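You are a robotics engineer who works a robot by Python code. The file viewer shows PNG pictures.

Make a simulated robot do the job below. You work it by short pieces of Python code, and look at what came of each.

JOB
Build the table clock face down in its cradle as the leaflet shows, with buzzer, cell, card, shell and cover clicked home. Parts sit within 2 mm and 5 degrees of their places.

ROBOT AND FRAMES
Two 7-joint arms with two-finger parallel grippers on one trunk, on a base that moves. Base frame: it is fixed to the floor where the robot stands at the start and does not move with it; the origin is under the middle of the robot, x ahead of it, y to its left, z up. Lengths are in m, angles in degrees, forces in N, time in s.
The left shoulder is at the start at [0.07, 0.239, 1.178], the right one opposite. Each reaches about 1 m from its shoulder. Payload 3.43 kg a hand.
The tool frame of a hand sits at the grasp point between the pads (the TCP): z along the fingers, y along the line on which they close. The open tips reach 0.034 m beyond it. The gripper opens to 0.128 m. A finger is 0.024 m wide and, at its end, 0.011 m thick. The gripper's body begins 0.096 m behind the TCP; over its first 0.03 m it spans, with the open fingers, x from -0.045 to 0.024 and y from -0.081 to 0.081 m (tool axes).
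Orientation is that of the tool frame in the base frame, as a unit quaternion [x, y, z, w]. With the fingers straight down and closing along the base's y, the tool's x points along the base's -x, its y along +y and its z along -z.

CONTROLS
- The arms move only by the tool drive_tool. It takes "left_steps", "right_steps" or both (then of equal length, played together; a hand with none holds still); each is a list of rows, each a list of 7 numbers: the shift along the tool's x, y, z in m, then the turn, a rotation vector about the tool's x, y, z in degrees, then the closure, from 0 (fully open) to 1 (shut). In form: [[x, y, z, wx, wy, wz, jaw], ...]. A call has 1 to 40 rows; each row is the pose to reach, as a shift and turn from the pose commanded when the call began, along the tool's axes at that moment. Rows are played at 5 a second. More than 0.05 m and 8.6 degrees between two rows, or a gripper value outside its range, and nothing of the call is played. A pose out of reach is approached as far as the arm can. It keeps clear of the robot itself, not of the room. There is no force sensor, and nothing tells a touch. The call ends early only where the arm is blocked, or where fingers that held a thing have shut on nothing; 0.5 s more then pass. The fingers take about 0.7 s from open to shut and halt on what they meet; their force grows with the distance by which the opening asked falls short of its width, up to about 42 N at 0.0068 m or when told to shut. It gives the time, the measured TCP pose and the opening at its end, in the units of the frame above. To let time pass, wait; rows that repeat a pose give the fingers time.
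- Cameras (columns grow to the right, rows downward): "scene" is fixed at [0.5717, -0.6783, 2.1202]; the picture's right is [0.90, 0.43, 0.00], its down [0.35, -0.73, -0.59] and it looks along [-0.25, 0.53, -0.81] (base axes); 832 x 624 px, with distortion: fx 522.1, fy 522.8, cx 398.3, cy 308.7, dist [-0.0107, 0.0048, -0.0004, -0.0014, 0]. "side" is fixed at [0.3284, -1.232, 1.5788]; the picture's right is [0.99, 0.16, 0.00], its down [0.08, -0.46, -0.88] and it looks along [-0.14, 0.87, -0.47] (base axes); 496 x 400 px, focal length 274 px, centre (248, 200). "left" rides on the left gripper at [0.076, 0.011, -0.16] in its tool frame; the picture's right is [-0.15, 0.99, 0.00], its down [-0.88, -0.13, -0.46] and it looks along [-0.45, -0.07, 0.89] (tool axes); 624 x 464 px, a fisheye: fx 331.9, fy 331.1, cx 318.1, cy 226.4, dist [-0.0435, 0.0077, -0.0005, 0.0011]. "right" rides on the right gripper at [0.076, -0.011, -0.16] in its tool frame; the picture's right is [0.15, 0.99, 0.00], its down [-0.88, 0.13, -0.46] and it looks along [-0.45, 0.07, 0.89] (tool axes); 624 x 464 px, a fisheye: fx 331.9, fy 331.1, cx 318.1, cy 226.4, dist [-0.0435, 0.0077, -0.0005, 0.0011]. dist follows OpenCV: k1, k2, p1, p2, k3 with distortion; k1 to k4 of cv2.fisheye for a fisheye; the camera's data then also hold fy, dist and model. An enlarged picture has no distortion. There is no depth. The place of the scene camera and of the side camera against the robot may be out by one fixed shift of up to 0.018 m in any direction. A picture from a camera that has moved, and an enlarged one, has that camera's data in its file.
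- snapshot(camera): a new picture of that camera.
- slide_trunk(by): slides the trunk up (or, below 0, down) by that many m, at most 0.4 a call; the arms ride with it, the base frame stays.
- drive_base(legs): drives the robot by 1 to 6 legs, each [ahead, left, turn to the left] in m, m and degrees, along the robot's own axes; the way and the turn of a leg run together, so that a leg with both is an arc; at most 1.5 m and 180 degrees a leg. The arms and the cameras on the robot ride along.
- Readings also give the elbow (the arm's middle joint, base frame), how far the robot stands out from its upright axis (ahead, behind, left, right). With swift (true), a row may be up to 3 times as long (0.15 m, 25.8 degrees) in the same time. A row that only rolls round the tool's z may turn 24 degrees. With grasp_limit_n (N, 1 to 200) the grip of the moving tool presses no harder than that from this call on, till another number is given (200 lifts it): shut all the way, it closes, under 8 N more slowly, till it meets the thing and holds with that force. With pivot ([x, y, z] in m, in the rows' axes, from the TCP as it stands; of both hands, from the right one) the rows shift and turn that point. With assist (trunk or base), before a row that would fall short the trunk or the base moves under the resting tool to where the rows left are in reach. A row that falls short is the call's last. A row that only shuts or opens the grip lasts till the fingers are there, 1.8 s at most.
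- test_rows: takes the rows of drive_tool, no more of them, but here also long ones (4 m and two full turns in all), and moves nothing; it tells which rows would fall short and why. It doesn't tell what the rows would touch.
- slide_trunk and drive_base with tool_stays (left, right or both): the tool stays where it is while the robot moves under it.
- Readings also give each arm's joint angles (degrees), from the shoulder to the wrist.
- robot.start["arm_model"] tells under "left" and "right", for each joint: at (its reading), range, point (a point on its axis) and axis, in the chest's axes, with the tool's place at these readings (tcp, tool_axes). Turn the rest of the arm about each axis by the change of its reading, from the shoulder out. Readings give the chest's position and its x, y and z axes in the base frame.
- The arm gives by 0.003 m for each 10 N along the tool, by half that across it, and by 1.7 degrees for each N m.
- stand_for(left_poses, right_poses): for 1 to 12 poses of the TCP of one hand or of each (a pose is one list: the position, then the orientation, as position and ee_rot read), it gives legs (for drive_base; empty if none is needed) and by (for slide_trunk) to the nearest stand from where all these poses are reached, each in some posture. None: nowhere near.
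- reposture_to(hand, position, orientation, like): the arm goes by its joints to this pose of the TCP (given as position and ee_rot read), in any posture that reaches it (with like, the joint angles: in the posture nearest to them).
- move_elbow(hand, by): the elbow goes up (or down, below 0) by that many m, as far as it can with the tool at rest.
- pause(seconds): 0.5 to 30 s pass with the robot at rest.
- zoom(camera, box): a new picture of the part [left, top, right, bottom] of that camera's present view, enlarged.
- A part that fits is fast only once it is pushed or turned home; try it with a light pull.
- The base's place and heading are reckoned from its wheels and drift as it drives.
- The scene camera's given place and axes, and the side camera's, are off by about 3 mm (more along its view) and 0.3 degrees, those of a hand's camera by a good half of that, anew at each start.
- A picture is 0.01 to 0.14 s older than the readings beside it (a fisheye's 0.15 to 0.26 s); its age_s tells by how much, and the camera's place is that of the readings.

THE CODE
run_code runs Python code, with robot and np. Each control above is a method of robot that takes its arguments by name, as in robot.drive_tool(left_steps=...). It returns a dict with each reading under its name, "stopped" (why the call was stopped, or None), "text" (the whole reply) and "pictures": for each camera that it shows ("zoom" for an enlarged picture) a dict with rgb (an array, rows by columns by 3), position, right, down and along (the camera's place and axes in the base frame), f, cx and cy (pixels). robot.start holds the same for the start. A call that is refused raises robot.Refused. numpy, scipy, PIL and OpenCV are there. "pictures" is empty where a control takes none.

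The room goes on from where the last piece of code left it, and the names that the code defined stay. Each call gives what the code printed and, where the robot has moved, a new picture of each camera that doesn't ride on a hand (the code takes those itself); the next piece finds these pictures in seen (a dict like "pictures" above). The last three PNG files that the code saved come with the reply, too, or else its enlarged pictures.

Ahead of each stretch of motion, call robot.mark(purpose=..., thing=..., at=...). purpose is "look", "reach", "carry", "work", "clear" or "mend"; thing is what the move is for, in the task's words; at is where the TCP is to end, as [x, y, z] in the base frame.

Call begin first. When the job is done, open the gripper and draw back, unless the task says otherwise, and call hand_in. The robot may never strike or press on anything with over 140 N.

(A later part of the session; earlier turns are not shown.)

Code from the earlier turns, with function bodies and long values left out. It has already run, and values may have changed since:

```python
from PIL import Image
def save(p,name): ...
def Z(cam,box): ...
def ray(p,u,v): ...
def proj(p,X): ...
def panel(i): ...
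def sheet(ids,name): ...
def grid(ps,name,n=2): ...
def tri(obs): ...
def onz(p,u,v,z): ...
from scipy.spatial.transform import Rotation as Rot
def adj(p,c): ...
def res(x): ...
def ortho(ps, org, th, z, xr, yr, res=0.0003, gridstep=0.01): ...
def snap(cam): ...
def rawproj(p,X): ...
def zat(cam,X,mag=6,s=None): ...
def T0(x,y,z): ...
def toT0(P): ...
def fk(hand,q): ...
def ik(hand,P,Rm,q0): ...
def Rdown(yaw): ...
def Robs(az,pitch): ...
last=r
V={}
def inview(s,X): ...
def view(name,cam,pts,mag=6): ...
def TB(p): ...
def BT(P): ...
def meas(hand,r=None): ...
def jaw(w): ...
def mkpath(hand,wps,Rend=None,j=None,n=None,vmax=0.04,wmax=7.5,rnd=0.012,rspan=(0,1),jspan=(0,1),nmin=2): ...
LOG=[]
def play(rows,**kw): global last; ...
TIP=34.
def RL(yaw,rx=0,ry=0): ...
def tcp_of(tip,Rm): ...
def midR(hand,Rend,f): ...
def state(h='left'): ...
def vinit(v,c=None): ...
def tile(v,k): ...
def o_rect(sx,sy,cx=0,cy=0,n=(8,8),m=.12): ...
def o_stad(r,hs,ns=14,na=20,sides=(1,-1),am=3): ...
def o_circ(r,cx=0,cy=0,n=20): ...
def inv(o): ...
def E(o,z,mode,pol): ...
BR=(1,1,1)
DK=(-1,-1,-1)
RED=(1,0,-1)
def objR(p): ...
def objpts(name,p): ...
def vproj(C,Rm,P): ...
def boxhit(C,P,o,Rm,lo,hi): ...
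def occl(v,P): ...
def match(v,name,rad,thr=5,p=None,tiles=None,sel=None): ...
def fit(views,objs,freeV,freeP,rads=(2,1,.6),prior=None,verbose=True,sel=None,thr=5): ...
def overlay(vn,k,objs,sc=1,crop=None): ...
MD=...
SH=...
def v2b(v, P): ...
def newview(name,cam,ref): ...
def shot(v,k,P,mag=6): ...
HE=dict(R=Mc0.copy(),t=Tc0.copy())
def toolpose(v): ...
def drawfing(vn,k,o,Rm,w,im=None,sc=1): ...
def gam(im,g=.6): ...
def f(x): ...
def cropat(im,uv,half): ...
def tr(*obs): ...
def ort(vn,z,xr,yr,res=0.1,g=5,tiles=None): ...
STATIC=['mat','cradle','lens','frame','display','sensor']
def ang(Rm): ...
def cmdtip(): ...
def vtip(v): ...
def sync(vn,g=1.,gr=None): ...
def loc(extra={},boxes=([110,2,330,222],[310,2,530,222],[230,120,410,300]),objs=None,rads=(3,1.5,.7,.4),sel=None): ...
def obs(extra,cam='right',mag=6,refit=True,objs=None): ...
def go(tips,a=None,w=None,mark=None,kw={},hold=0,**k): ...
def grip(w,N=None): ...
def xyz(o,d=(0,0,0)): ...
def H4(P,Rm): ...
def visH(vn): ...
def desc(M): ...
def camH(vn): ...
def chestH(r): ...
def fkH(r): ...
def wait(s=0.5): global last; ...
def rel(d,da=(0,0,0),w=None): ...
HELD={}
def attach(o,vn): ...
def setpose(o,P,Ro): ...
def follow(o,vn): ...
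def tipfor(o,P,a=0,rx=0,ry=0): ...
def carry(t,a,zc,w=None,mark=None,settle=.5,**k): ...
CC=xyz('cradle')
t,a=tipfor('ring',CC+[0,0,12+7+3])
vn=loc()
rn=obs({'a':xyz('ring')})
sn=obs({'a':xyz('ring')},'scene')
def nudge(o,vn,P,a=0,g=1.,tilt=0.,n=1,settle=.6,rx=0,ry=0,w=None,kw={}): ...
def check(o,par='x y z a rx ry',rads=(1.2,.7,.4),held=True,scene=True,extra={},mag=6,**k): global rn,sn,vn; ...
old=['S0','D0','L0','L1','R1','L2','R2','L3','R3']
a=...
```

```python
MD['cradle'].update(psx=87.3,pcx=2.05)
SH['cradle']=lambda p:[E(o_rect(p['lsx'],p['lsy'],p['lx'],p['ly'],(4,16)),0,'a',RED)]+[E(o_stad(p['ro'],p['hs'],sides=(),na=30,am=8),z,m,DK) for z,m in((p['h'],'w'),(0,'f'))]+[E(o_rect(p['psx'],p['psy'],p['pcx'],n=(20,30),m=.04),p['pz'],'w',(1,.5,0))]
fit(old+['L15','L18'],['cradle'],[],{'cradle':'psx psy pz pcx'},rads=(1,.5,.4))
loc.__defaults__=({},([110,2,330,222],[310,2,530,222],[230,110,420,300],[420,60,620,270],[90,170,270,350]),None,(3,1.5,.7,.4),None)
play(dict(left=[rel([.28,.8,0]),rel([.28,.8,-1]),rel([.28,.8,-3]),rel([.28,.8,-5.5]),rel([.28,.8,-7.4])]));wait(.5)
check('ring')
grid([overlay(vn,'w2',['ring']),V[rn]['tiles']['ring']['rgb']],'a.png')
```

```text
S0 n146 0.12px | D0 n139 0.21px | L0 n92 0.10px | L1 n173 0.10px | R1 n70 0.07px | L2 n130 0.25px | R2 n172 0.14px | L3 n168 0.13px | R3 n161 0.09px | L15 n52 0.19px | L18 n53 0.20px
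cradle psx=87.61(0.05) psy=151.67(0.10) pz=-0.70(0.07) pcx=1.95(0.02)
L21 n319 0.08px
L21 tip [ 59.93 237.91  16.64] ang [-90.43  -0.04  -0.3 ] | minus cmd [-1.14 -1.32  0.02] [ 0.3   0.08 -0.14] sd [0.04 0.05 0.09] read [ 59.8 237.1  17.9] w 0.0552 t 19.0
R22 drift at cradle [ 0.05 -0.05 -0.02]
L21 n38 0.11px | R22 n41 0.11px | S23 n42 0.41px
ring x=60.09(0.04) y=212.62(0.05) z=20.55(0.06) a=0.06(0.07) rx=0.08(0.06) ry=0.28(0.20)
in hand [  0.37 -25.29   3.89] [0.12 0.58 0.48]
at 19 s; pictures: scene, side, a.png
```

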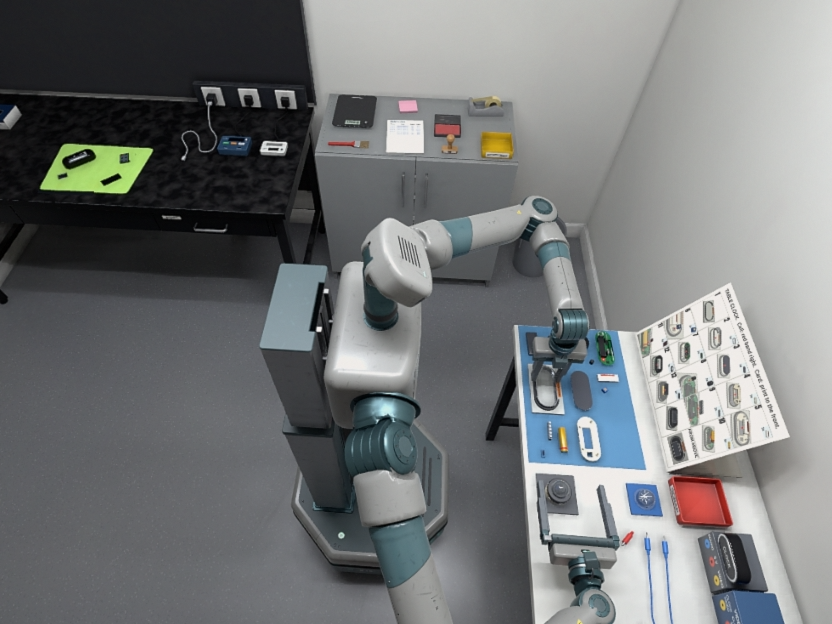

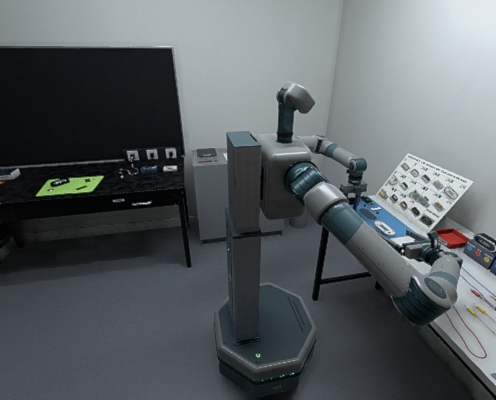

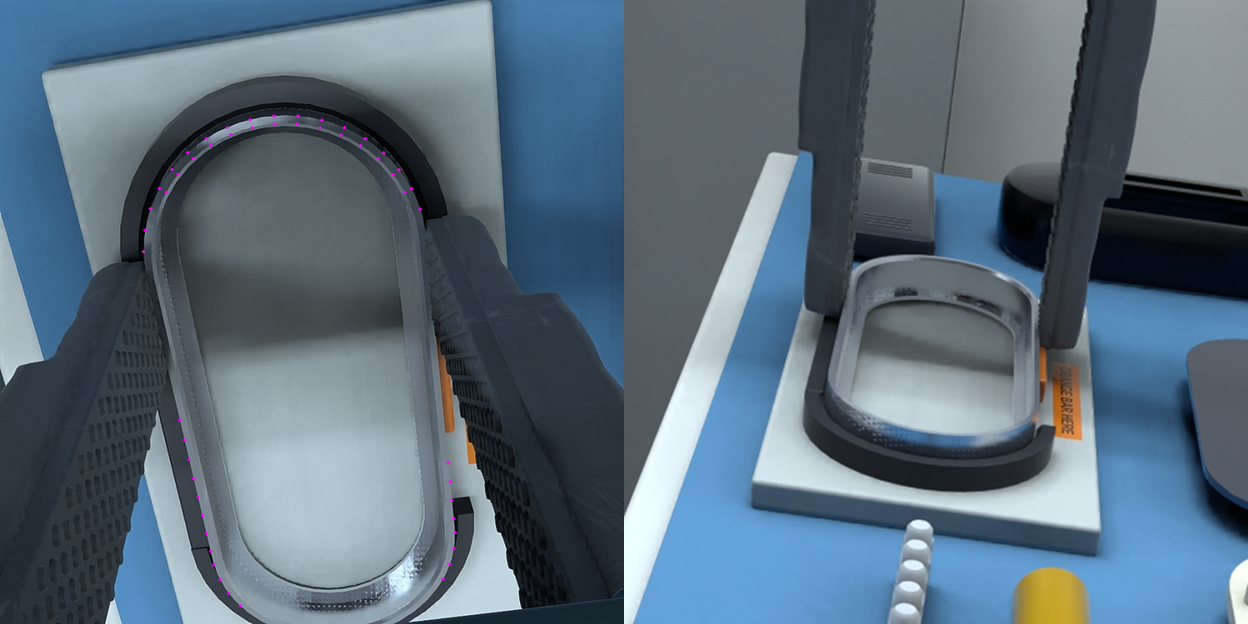

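```python
dR=Rot.from_euler('z',0.45,degrees=True).as_matrix();e3=np.array([0,0,TIP])
HE['R']=dR@HE['R'];HE['t']=dR@(HE['t']-e3)+e3;HE['t'][1]-=0.1;print(vtip(vn))
MD['lens']['t']=2;sh=SH['lens'];SH['lens']=lambda p:[E(o_stad(p['r'],p['hs'],sides=()),-p['t'],'f',(0,.5,1))]
fit(['R3'],['lens'],[],{'lens':'t'},rads=(1,.6));SH['lens']=sh
sync(vn,.8)
robot.mark(purpose='clear',thing='bezel ring',at=TB([60,238,70]).tolist())
play(dict(left=[rel([0,-.3,-.4]),rel([0,-.3,-.4],w=62)]));print(last['left_gripper_width'])
g=xyz('lens',(0,0,-MD['lens']['t']))
carry(g,-90+MD['lens']['a'],42,w=61,mark=('reach','lens'),rnd=.008)
STATIC.remove('lens')
vn=loc();rn=obs({'ring':xyz('ring'),'lens':g});sn=obs({'ring':xyz('ring')},'scene')
fit([vn,rn,sn],['ring'],[],{'ring':'x y z a rx ry'},rads=(1.2,.7,.4))
grid([V[rn]['tiles']['lens'],V[rn]['tiles']['ring']['rgb']],'a.png')
```

```text
(array([ 60.0327, 237.9082,  16.6374]), array([-89.9768,  -0.0364,  -0.3037]))
R3 n16 0.15px
lens t=1.92(0.08)
0.062
L24 n302 0.10px
L24 tip [158.65 211.88   8.78] ang [-89.98   0.05  -0.15] | minus cmd [-1.31 -0.23 -0.16] [ 0.02  0.05 -0.15] sd [0.04 0.03 0.05] read [156.8 210.5  10.8] w 0.062 t 22.9
R25 drift at cradle [-0.32  0.3  -0.78]
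L24 n57 0.12px | R25 n66 0.25px | S26 n73 0.26px
ring x=60.10(0.03) y=212.57(0.06) z=20.05(0.05) a=0.03(0.07) rx=0.05(0.05) ry=0.02(0.12)
at 23 s; pictures: scene, side, a.png
```

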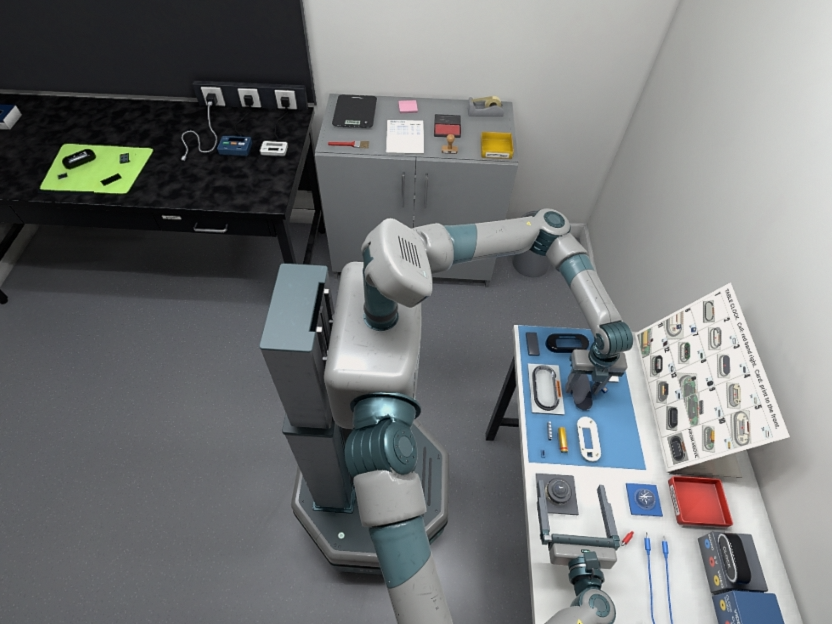

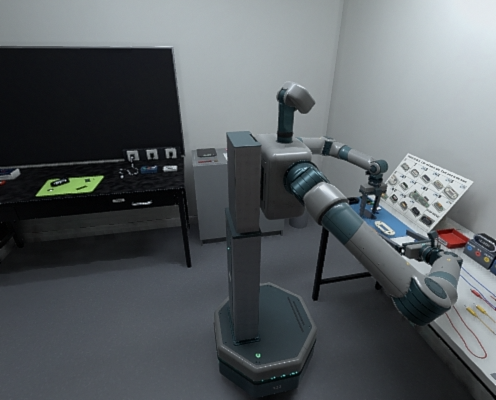

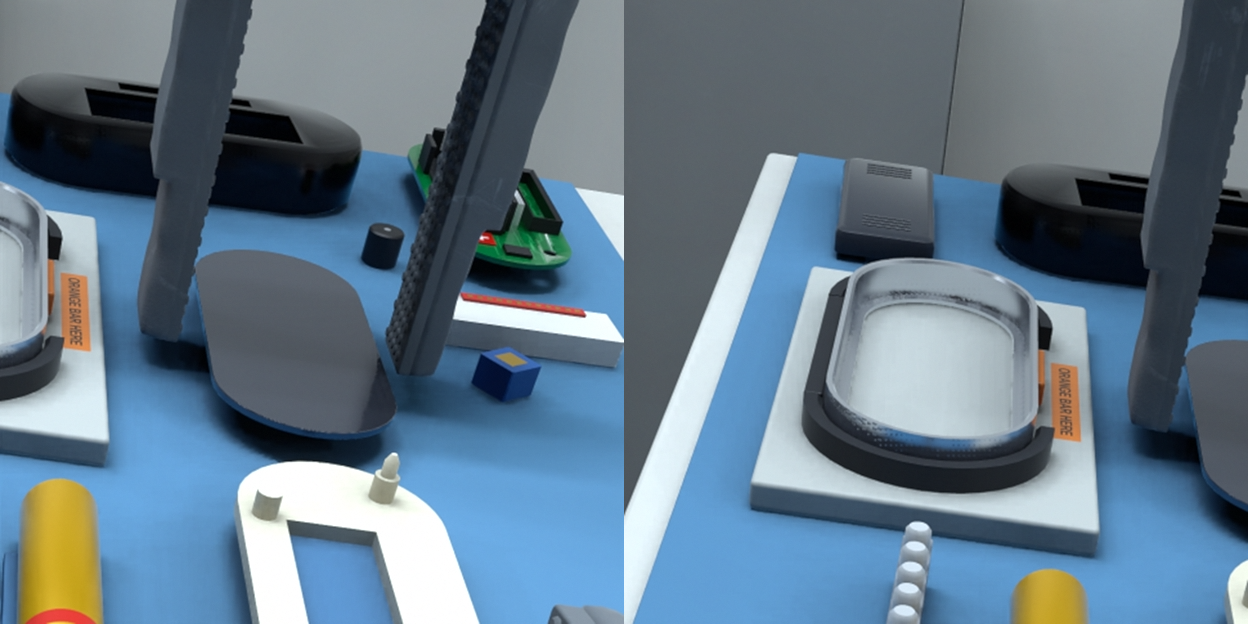

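```python
MD['ring'].update(rx=0,ry=0)
def close(d=(0,0,0),N=15,da=(0,0,0)):
    r1=rel(d,da);r2=r1.copy();r2[6]=1
    play(dict(left=[r1,r2] if np.any(d) or np.any(da) else [r2]),grasp_limit_n=N);print('width',last['left_gripper_width'])
close([1.2,0,0],14)
vn=loc();MD['lens']['x']=vtip(vn)[0][0];attach('lens',vn)
if 0.047<last['left_gripper_width']<0.052:
    RC=xyz('ring');t,a=tipfor('lens',RC+[0,0,5.5])
    carry(t,a,42,mark=('carry','lens',t-[0,0,3]),rnd=.008)
    check('lens')
    grid([overlay(vn,'w2',['lens']),overlay(rn,'lens',['lens'])],'a.png')
```

```text
width 0.0501
L27 n305 0.11px
L27 tip [159.18 211.46   9.15] ang [-89.98  -0.21   0.03] | minus cmd [-1.98 -0.65  0.2 ] [ 0.02 -0.21  0.03] sd [0.04 0.03 0.05] read [157.6 211.2  10.3] w 0.0501 t 24.5
in hand [-0.    0.64  1.72] [ 0.21 -0.03 -0.02]
L28 n312 0.08px
L28 tip [ 58.45 211.21  22.12] ang [-89.95  -0.08   0.05] | minus cmd [-1.65 -0.71 -1.71] [0.03 0.13 0.02] sd [0.03 0.07 0.08] read [ 57.  210.4  22.5] w 0.0501 t 27.0
R29 drift at cradle [ 0.03 -0.34  0.1 ]
L28 n29 0.44px | R29 n10 0.24px | S30 n3 0.99px
lens x=58.45(0.11) y=212.06(0.32) z=24.42(0.20) a=0.00(0.11) rx=-0.03(0.30) ry=1.41(0.94)
in hand [-0.01  0.84  2.3 ] [ 0.05  1.36 -0.04]
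at 27 s; pictures: scene, side, a.png
```

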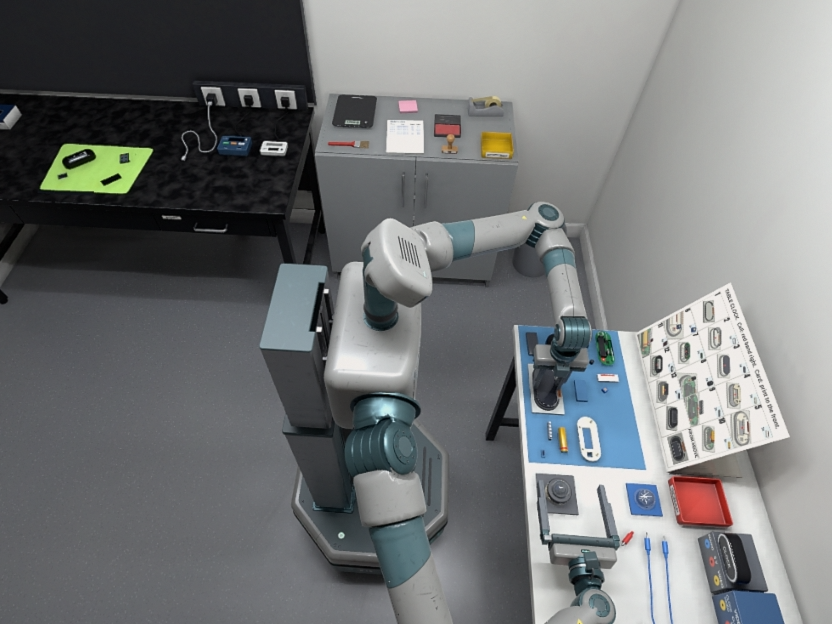

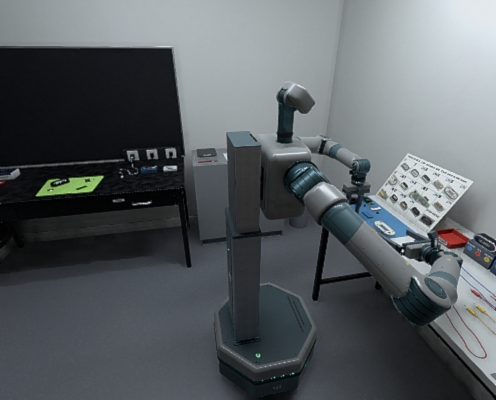

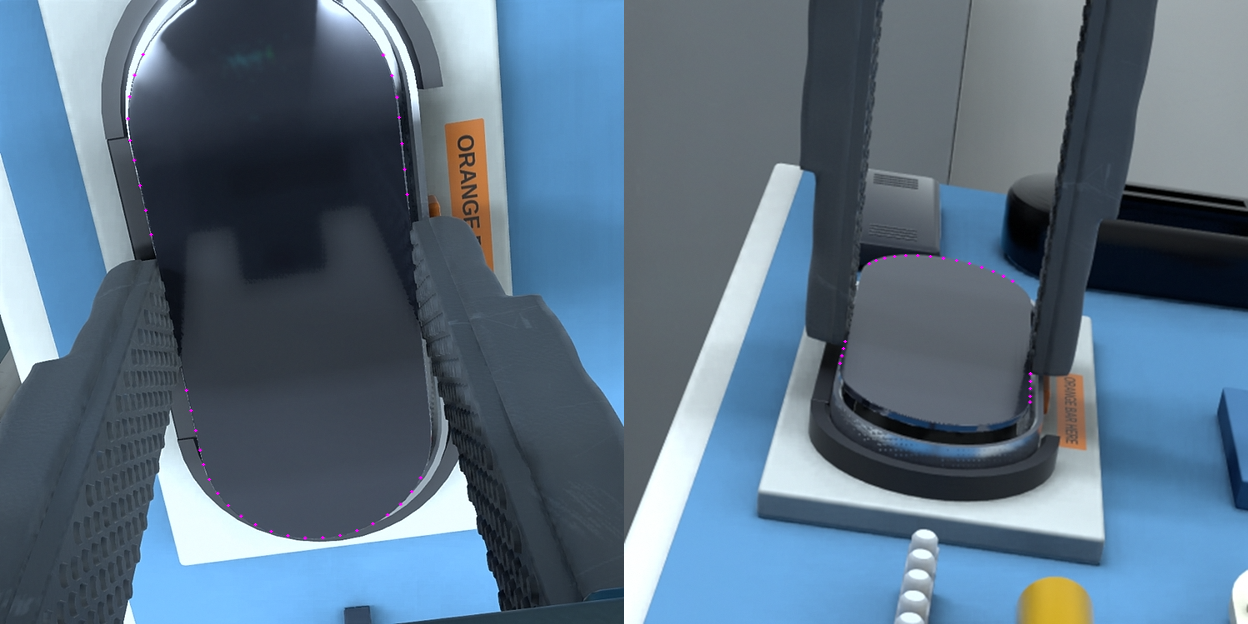

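```python
MD['lens'].update(x=vtip('L27')[0][0],y=212.10,z=10.87,a=0,rx=0,ry=0);attach('lens','L27');follow('lens',vn)
nudge('lens',vn,RC+[0,0,2.3],g=1.15)
check('lens',par=None,scene=False)
grid([overlay(vn,'w2',['lens']),overlay(vn,'w0',['lens']),overlay(rn,'lens',['lens'])],'a.png',3)
```

```text
in hand [-0.    0.63  1.73] [ 0.21 -0.03 -0.02]
nudge [ 1.9   0.83 -1.5 ] [-0.03  0.    0.  ]
L31 n295 0.08px
L31 tip [ 59.23 212.42  21.31] ang [-89.96  -0.08   0.05] | minus cmd [-2.78 -0.33 -1.02] [0.05 0.13 0.01] sd [0.03 0.07 0.08] read [ 59.7 212.3  22.3] w 0.0501 t 28.1
R32 drift at cradle [ 0.03 -0.07  0.06]
lens {'x': np.float64(59.23), 'y': np.float64(213.05), 'z': np.float64(23.03), 'a': np.float64(0.02), 'rx': np.float64(0.13), 'ry': np.float64(0.01)}
at 28 s; pictures: scene, side, a.png
```

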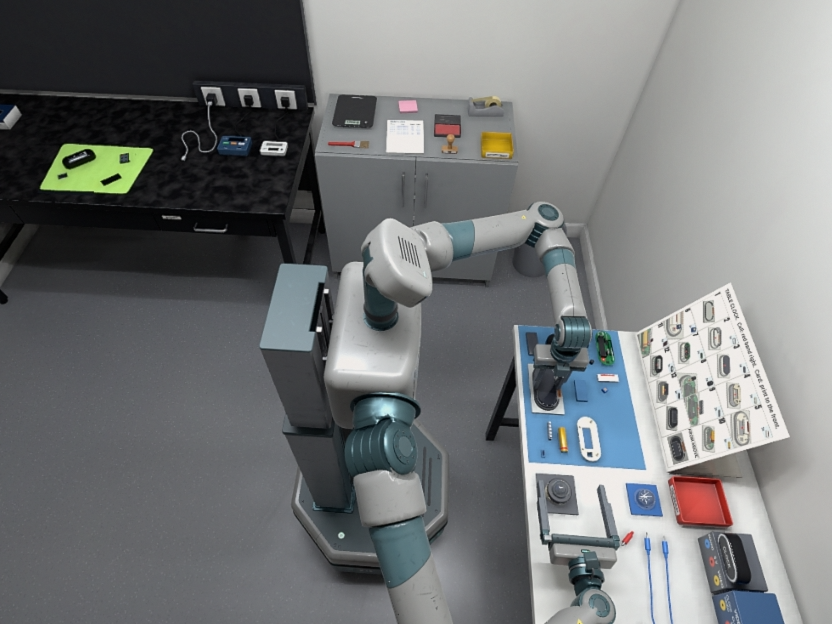

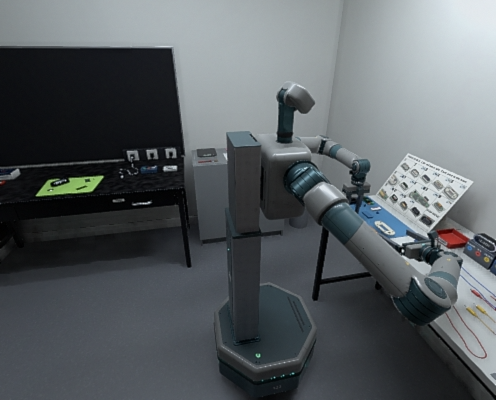

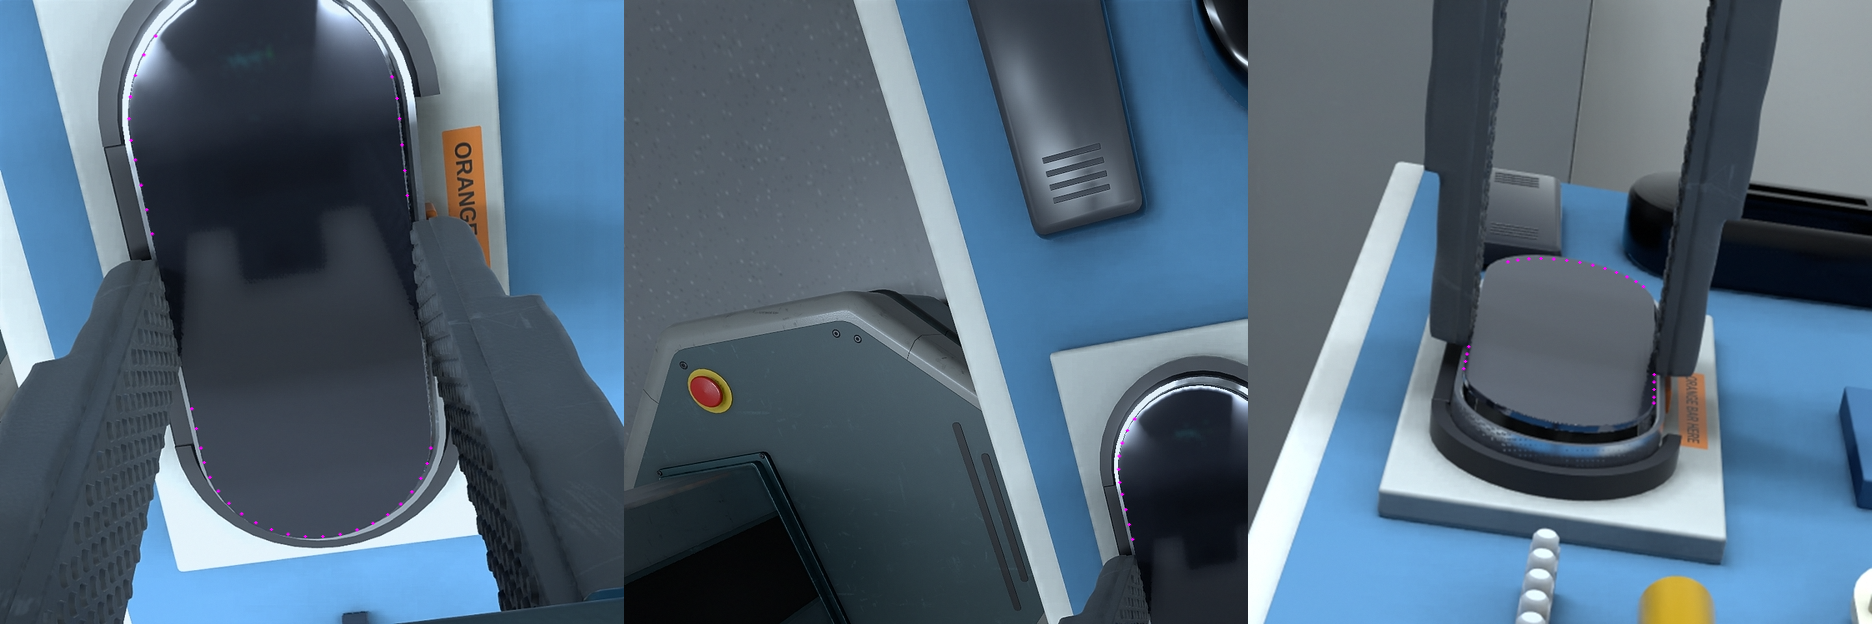

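```python
r1=rel([.87,-.48,-.7]);play(dict(left=[r1,r1]));print(last['time']);wait(.5)
vn=loc()
grid([V[vn]['tiles']['w2']],'a.png',1)
```

```text
28.5
L33 n300 0.08px
L33 tip [ 61.14 211.76  20.66] ang [-89.95  -0.05   0.04] | minus cmd [-1.74 -0.52 -0.97] [0.06 0.15 0.  ] sd [0.03 0.07 0.08] read [ 60.2 211.3  22. ] w 0.0501 t 29.0
at 29 s; pictures: scene, side, a.png
```

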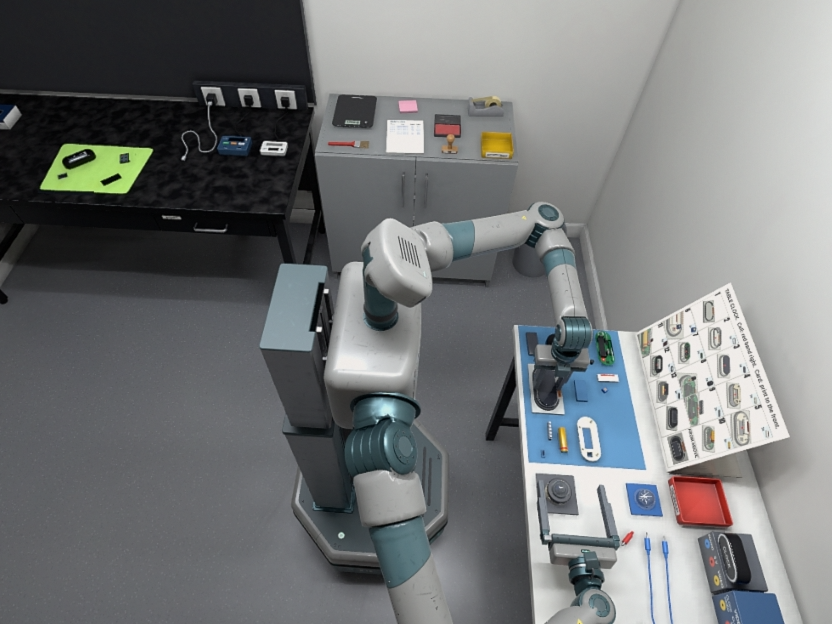

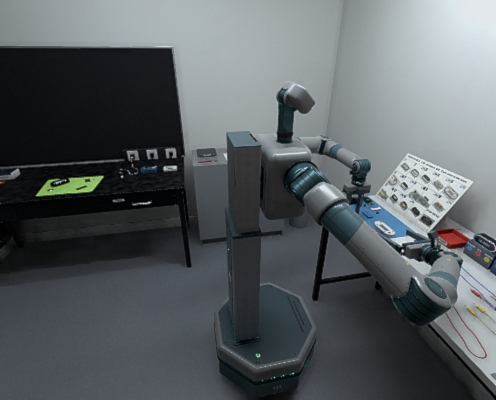

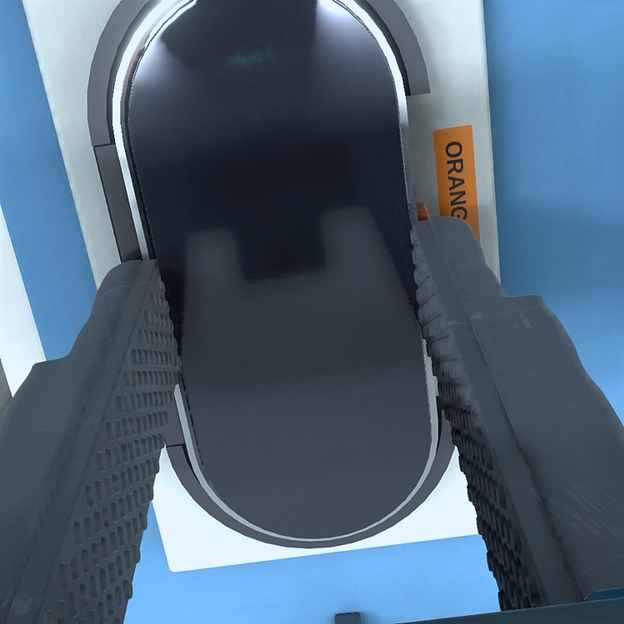

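```python
r1=rel([-.75,.1,0]);play(dict(left=[r1,r1]));print(last['time']);wait(.5)
vn=loc()
Image.new('RGB',(8,8)).save('a.png')
```

```text
29.5
L34 n300 0.08px
L34 tip [ 60.99 211.82  20.89] ang [-89.96  -0.08   0.04] | minus cmd [-1.14 -0.55 -0.74] [0.05 0.13 0.  ] sd [0.03 0.07 0.08] read [ 60.  211.5  22.2] w 0.0501 t 30.0
at 30 s; pictures: scene, side, a.png
```

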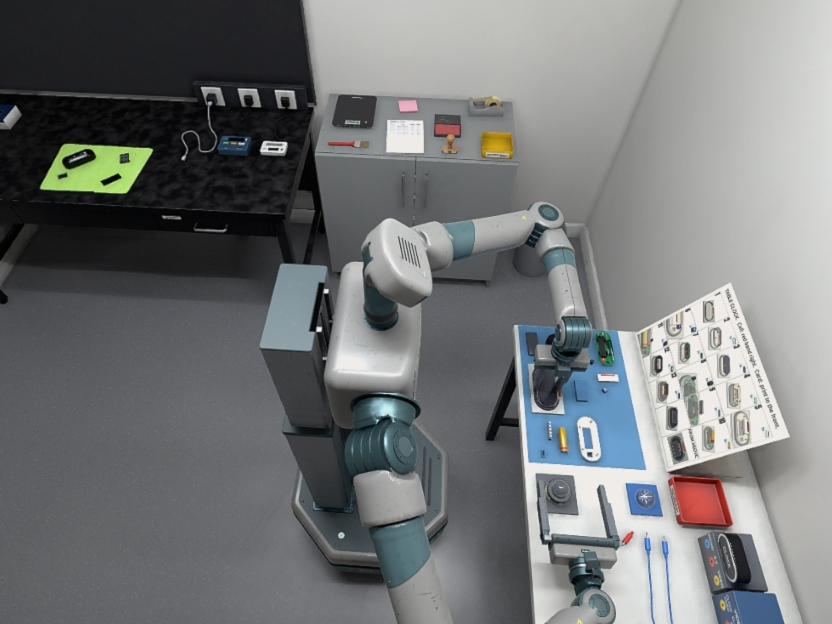

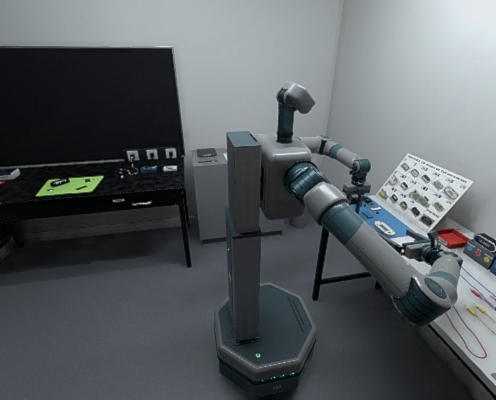

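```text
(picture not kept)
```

```python
wait(1.2)
vn=loc()
for l in LOG[-6:]: print(l[0]['time'],l[0]['left_joint angles'],l[0]['chest position'],l[0]['left_elbow'])
Image.new('RGB',(8,8)).save('a.png')
```

```text
L35 n300 0.09px
L35 tip [ 61.   211.88  20.85] ang [-89.95  -0.07   0.04] | minus cmd [-1.12 -0.49 -0.78] [0.06 0.13 0.01] sd [0.03 0.07 0.08] read [ 60.  211.5  22.2] w 0.0501 t 31.2
22.4 [79.5, 28.9, -89.9, 100.7, 79.6, -86.7, -18.2] [0.2608, -0.1773, 1.1775] [0.5214, 0.3776, 1.1052]
24.5 [79.4, 28.9, -89.8, 100.4, 79.9, -86.6, -18.5] [0.2608, -0.1773, 1.1775] [0.5214, 0.3776, 1.1052]
26.5 [79.2, 32.6, -90.5, 119.8, 78.8, -89.0, -2.9] [0.2612, -0.1773, 1.1781] [0.5, 0.3986, 1.1069]
27.5 [79.2, 32.8, -90.5, 119.7, 78.8, -88.9, -3.2] [0.2612, -0.1772, 1.1781] [0.5003, 0.3981, 1.1053]
28.5 [79.1, 32.6, -90.5, 119.3, 78.7, -88.8, -3.5] [0.2612, -0.1773, 1.1782] [0.5024, 0.395, 1.1066]
29.5 [79.1, 32.6, -90.5, 119.3, 78.7, -88.8, -3.4] [0.2612, -0.1773, 1.1781] [0.5024, 0.395, 1.1066]
at 31 s; pictures: scene, side, a.png
```

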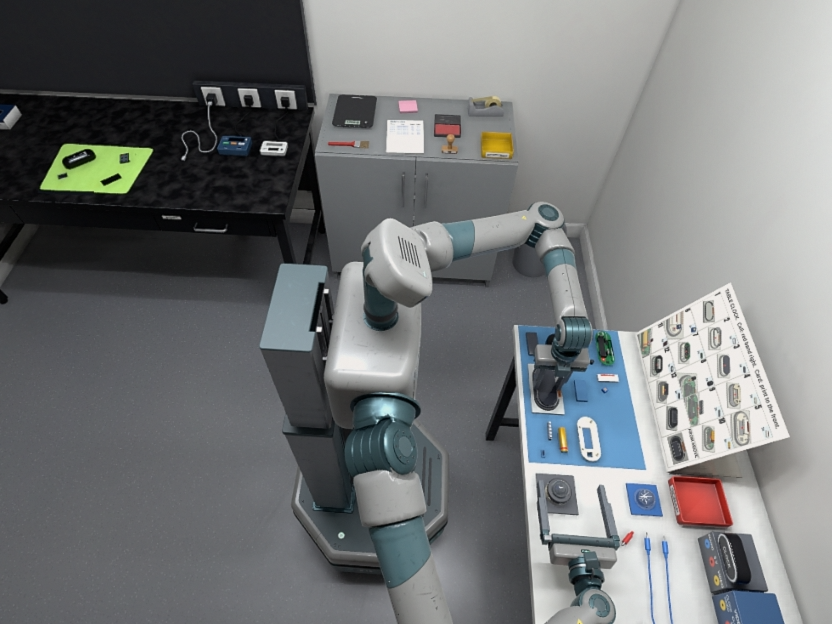

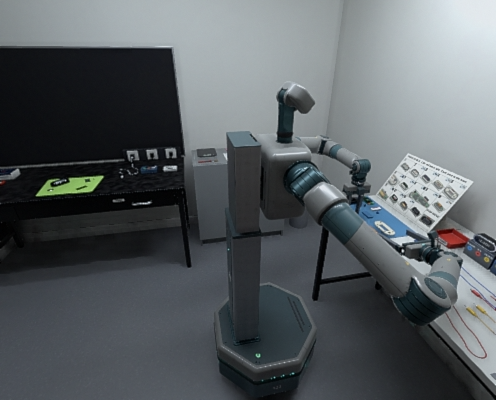

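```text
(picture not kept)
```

```python
r1=rel([-.8,.05,-.15]);play(dict(left=[r1]));wait(.6)
vn=loc()
Image.new('RGB',(8,8)).save('a.png')
```

```text
L36 n303 0.08px
L36 tip [ 59.85 211.93  21.05] ang [-89.95  -0.08   0.04] | minus cmd [-1.47 -0.49 -0.43] [0.05 0.13 0.01] sd [0.03 0.07 0.08] read [ 58.3 210.9  21.6] w 0.0501 t 32.3
at 32 s; pictures: scene, side, a.png
```

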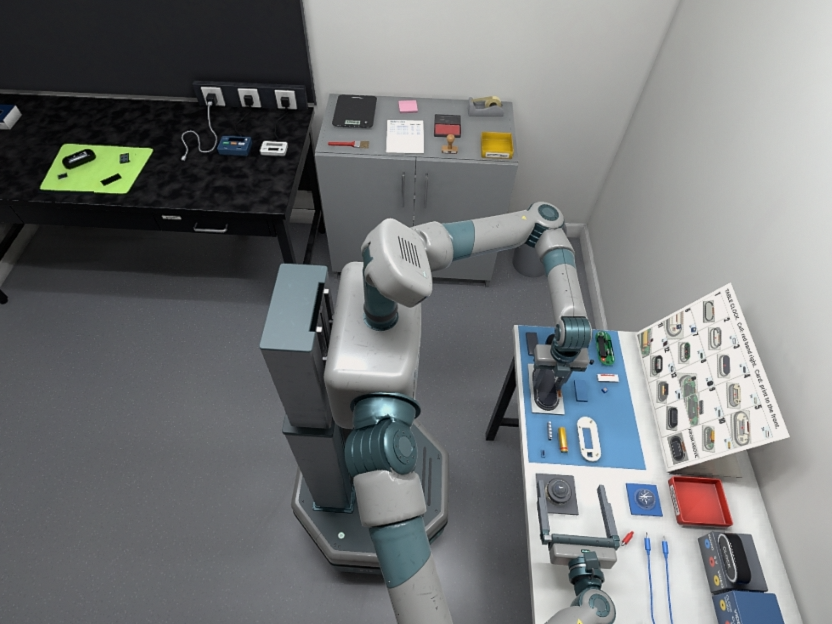

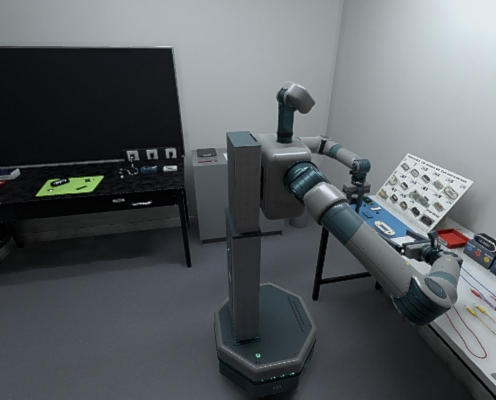

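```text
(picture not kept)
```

```python
robot.mark(purpose='clear',thing='lens',at=TB([60,212,80]).tolist())
grip(61);print(last['time'])
vn=loc();MD['lens'].update(x=60,y=212.5,z=12,a=0,rx=0,ry=0)
rn=obs({'lens':xyz('lens')});sn=obs({'lens':xyz('lens')},'scene',mag=9)
grid([V[vn]['tiles']['w2'],V[rn]['tiles']['lens'],V[sn]['tiles']['lens']['rgb'][:,100:724]],'a.png',3)
```

```text
width 0.0612
32.8
L37 n306 0.08px
L37 tip [ 59.68 212.09  20.42] ang [-89.97  -0.4    0.08] | minus cmd [-1.64 -0.33 -1.06] [ 0.04 -0.19  0.04] sd [0.03 0.07 0.08] read [ 59.3 211.6  22.5] w 0.0612 t 32.8
R38 drift at cradle [ 0.04 -0.01 -0.02]
at 33 s; pictures: scene, side, a.png
```

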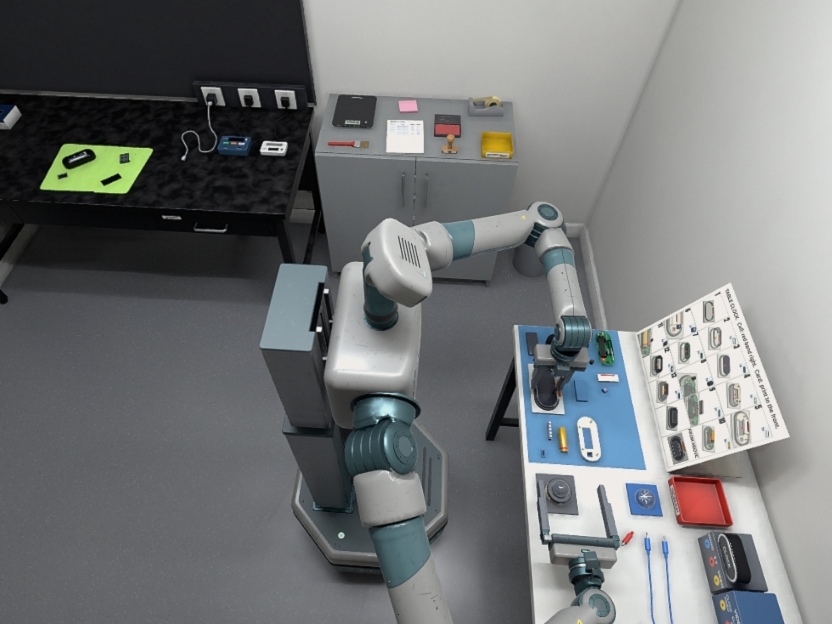

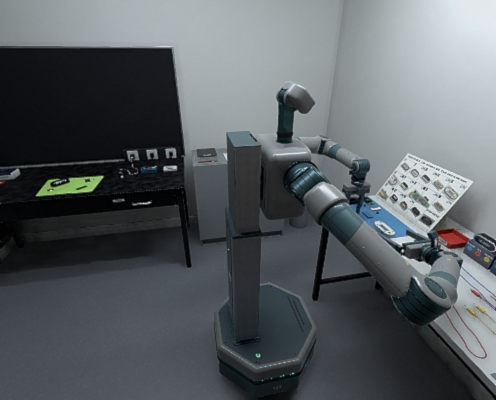

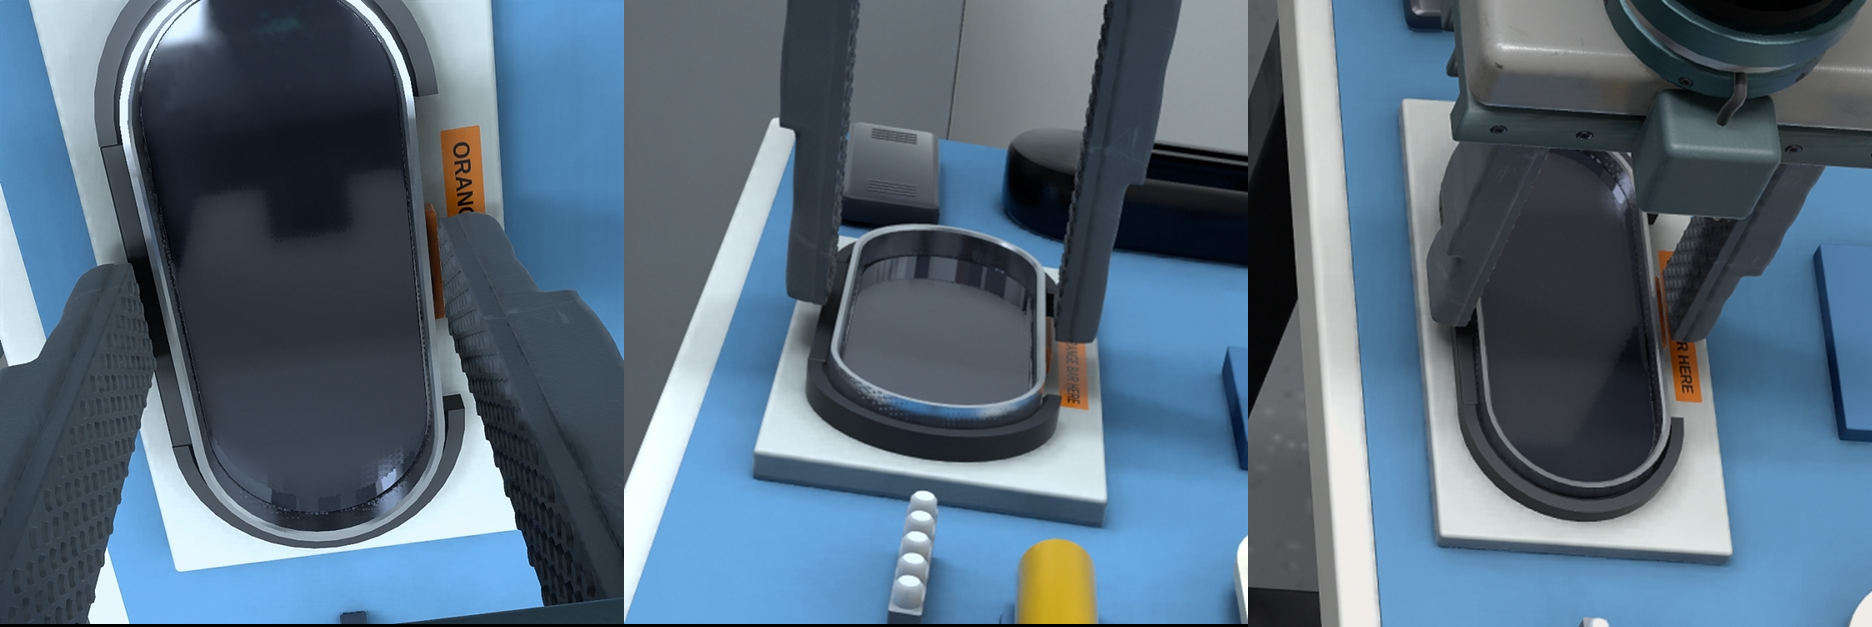

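```python
MD['frame'].update(t=3,wsx=21.8,wx=-3.9,pr=3.2,pz=7,p1x=-18.6,p1y=30,p2x=-18.6,p2y=-30,q1x=11,q1y=46,q2x=14,q2y=-44)
def shframe(p):
    os_=(o_stad(p['r'],p['hs']),inv(o_rect(p['wsx'],p['wsy'],p['wx'],p['wy'],(8,16))),inv(o_rect(p['hsz'],p['hsz'],p['hx'],p['hy'],(6,6))))
    return [E(o,0,'w',(1,.6,0)) for o in os_]+[E(o,0,'f',BR) for o in os_[1:]]
SH['frame']=shframe
fit(['S0','R1','R2','R3','R25','L1'],['frame'],[],{'frame':'wsx wx wsy wy hsz hx hy'},rads=(.8,.5))
ims=[ort('S0',13.1,(130,195),(5,140),.11,10),ort('R1',13.1,(130,195),(5,140),.11,10)]
shot(V[rn],'frame',xyz('frame'),6)
grid(ims,'a.png',1);grid([overlay(rn,'frame',['frame'],2)[200:1100,300:1100]],'b.png',1)
```

```text
S0 n106 0.09px | R1 n108 0.11px | R2 n72 0.09px | R3 n100 0.10px | R25 n104 0.13px | L1 n106 0.07px
frame wsx=21.68(0.04) wx=-3.51(0.02) wsy=57.89(0.09) wy=-0.04(0.04) hsz=13.64(0.06) hx=-3.98(0.04) hy=-44.06(0.04)
at 33 s; pictures: a.png, b.png
```

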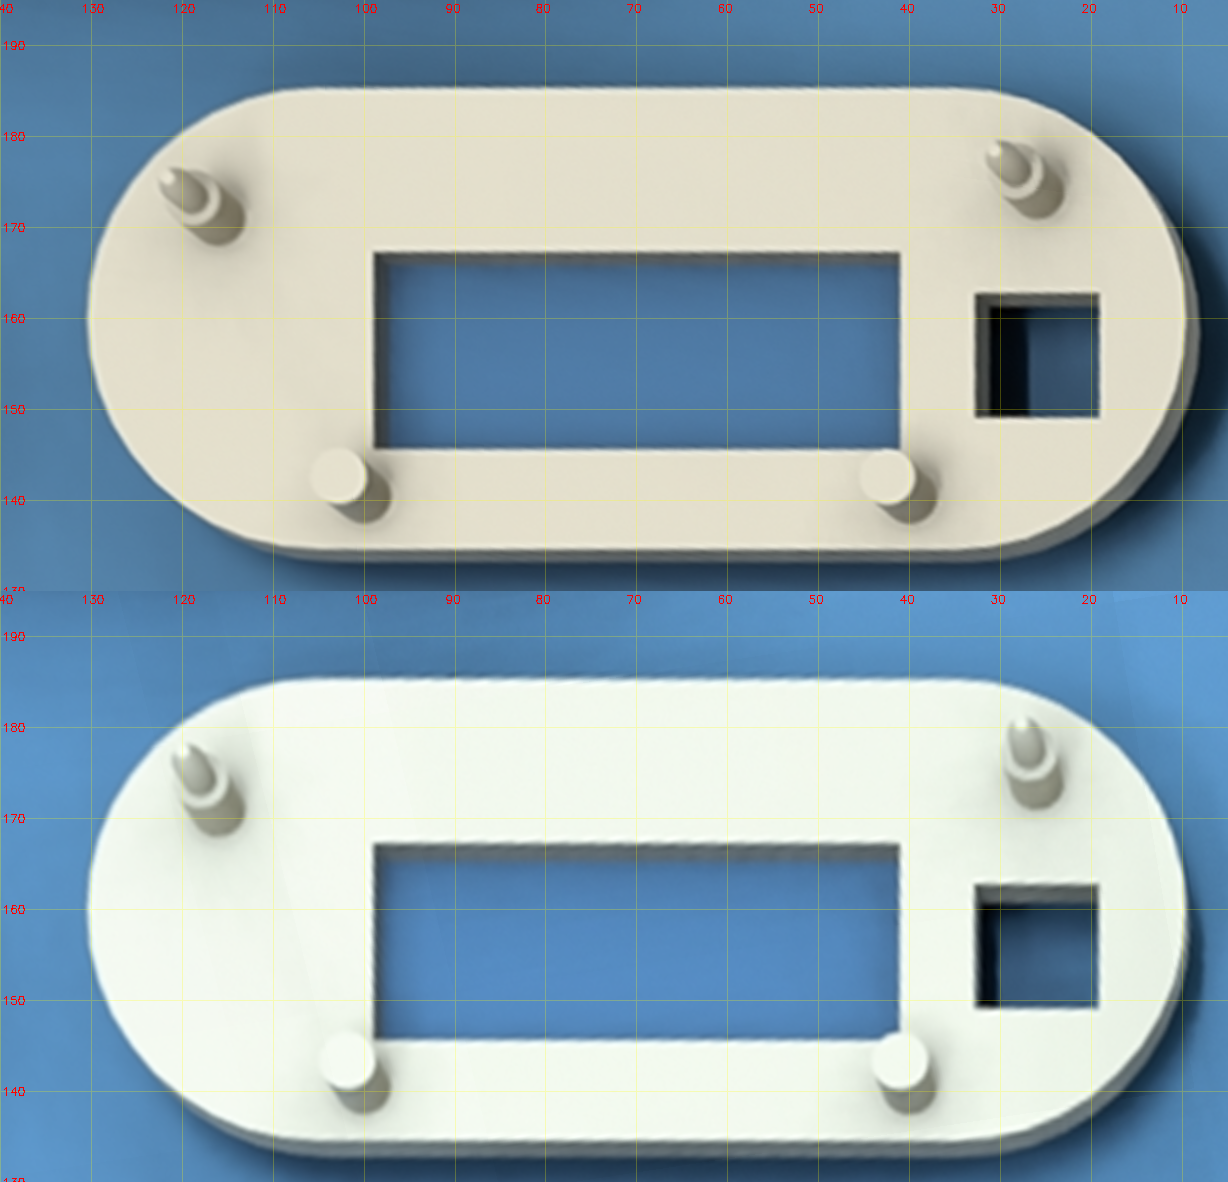

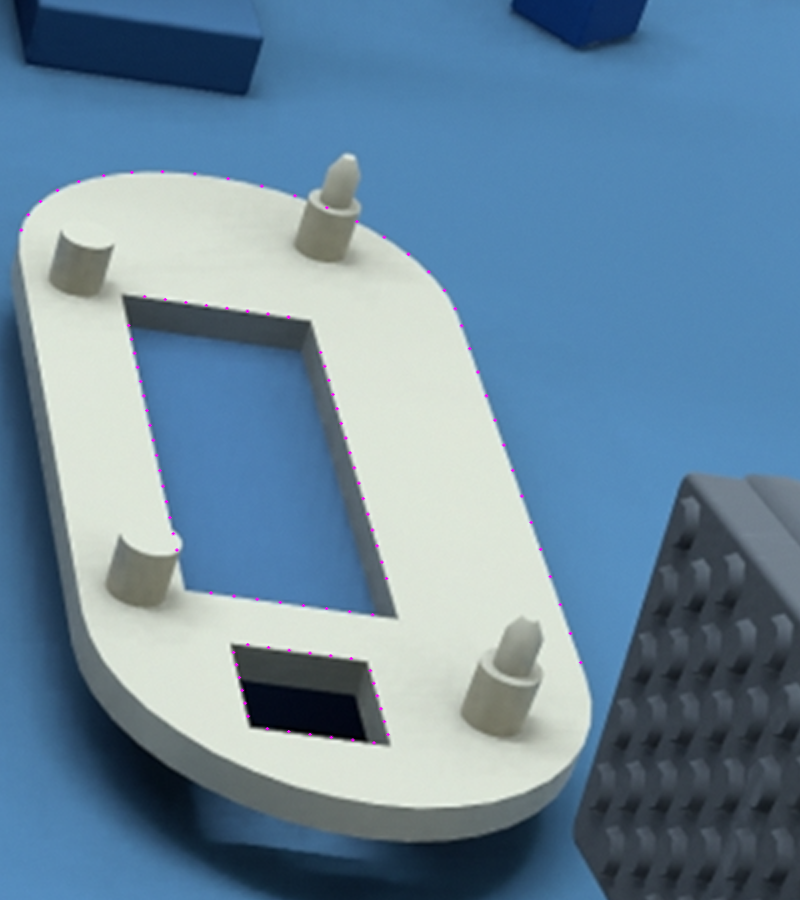

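```python
MD['frame']['t']=4
sync(vn,1,0)
g=xyz('frame',(0,0,-2.3))
carry(g,-90,50,mark=('reach','frame'),rnd=.01)
vn=loc();rn=obs({'ring':xyz('ring')});sn=obs({'ring':xyz('ring')},'scene',mag=9)
fit([vn,rn,sn],['ring'],[],{'ring':'x y z a'},rads=(1.2,.7,.4))
grid([V[vn]['tiles']['w2'],gam(ort(sn,12,(25,95),(142,282),.15,10))],'a.png')
```

```text
L40 n283 0.09px
L40 tip [161.61  69.54  11.69] ang [-89.99  -0.16  -0.09] | minus cmd [ 1.63 -0.51  0.88] [ 0.01 -0.16 -0.09] sd [0.02 0.04 0.05] read [161.2  69.6  11.8] w 0.0612 t 35.7
R41 drift at cradle [-0.13  0.26  0.06]
L40 n51 0.12px | R41 n81 0.17px | S42 n88 0.17px
ring x=60.26(0.03) y=212.49(0.05) z=20.00(0.05) a=-0.00(0.06)
at 36 s; pictures: scene, side, a.png
```

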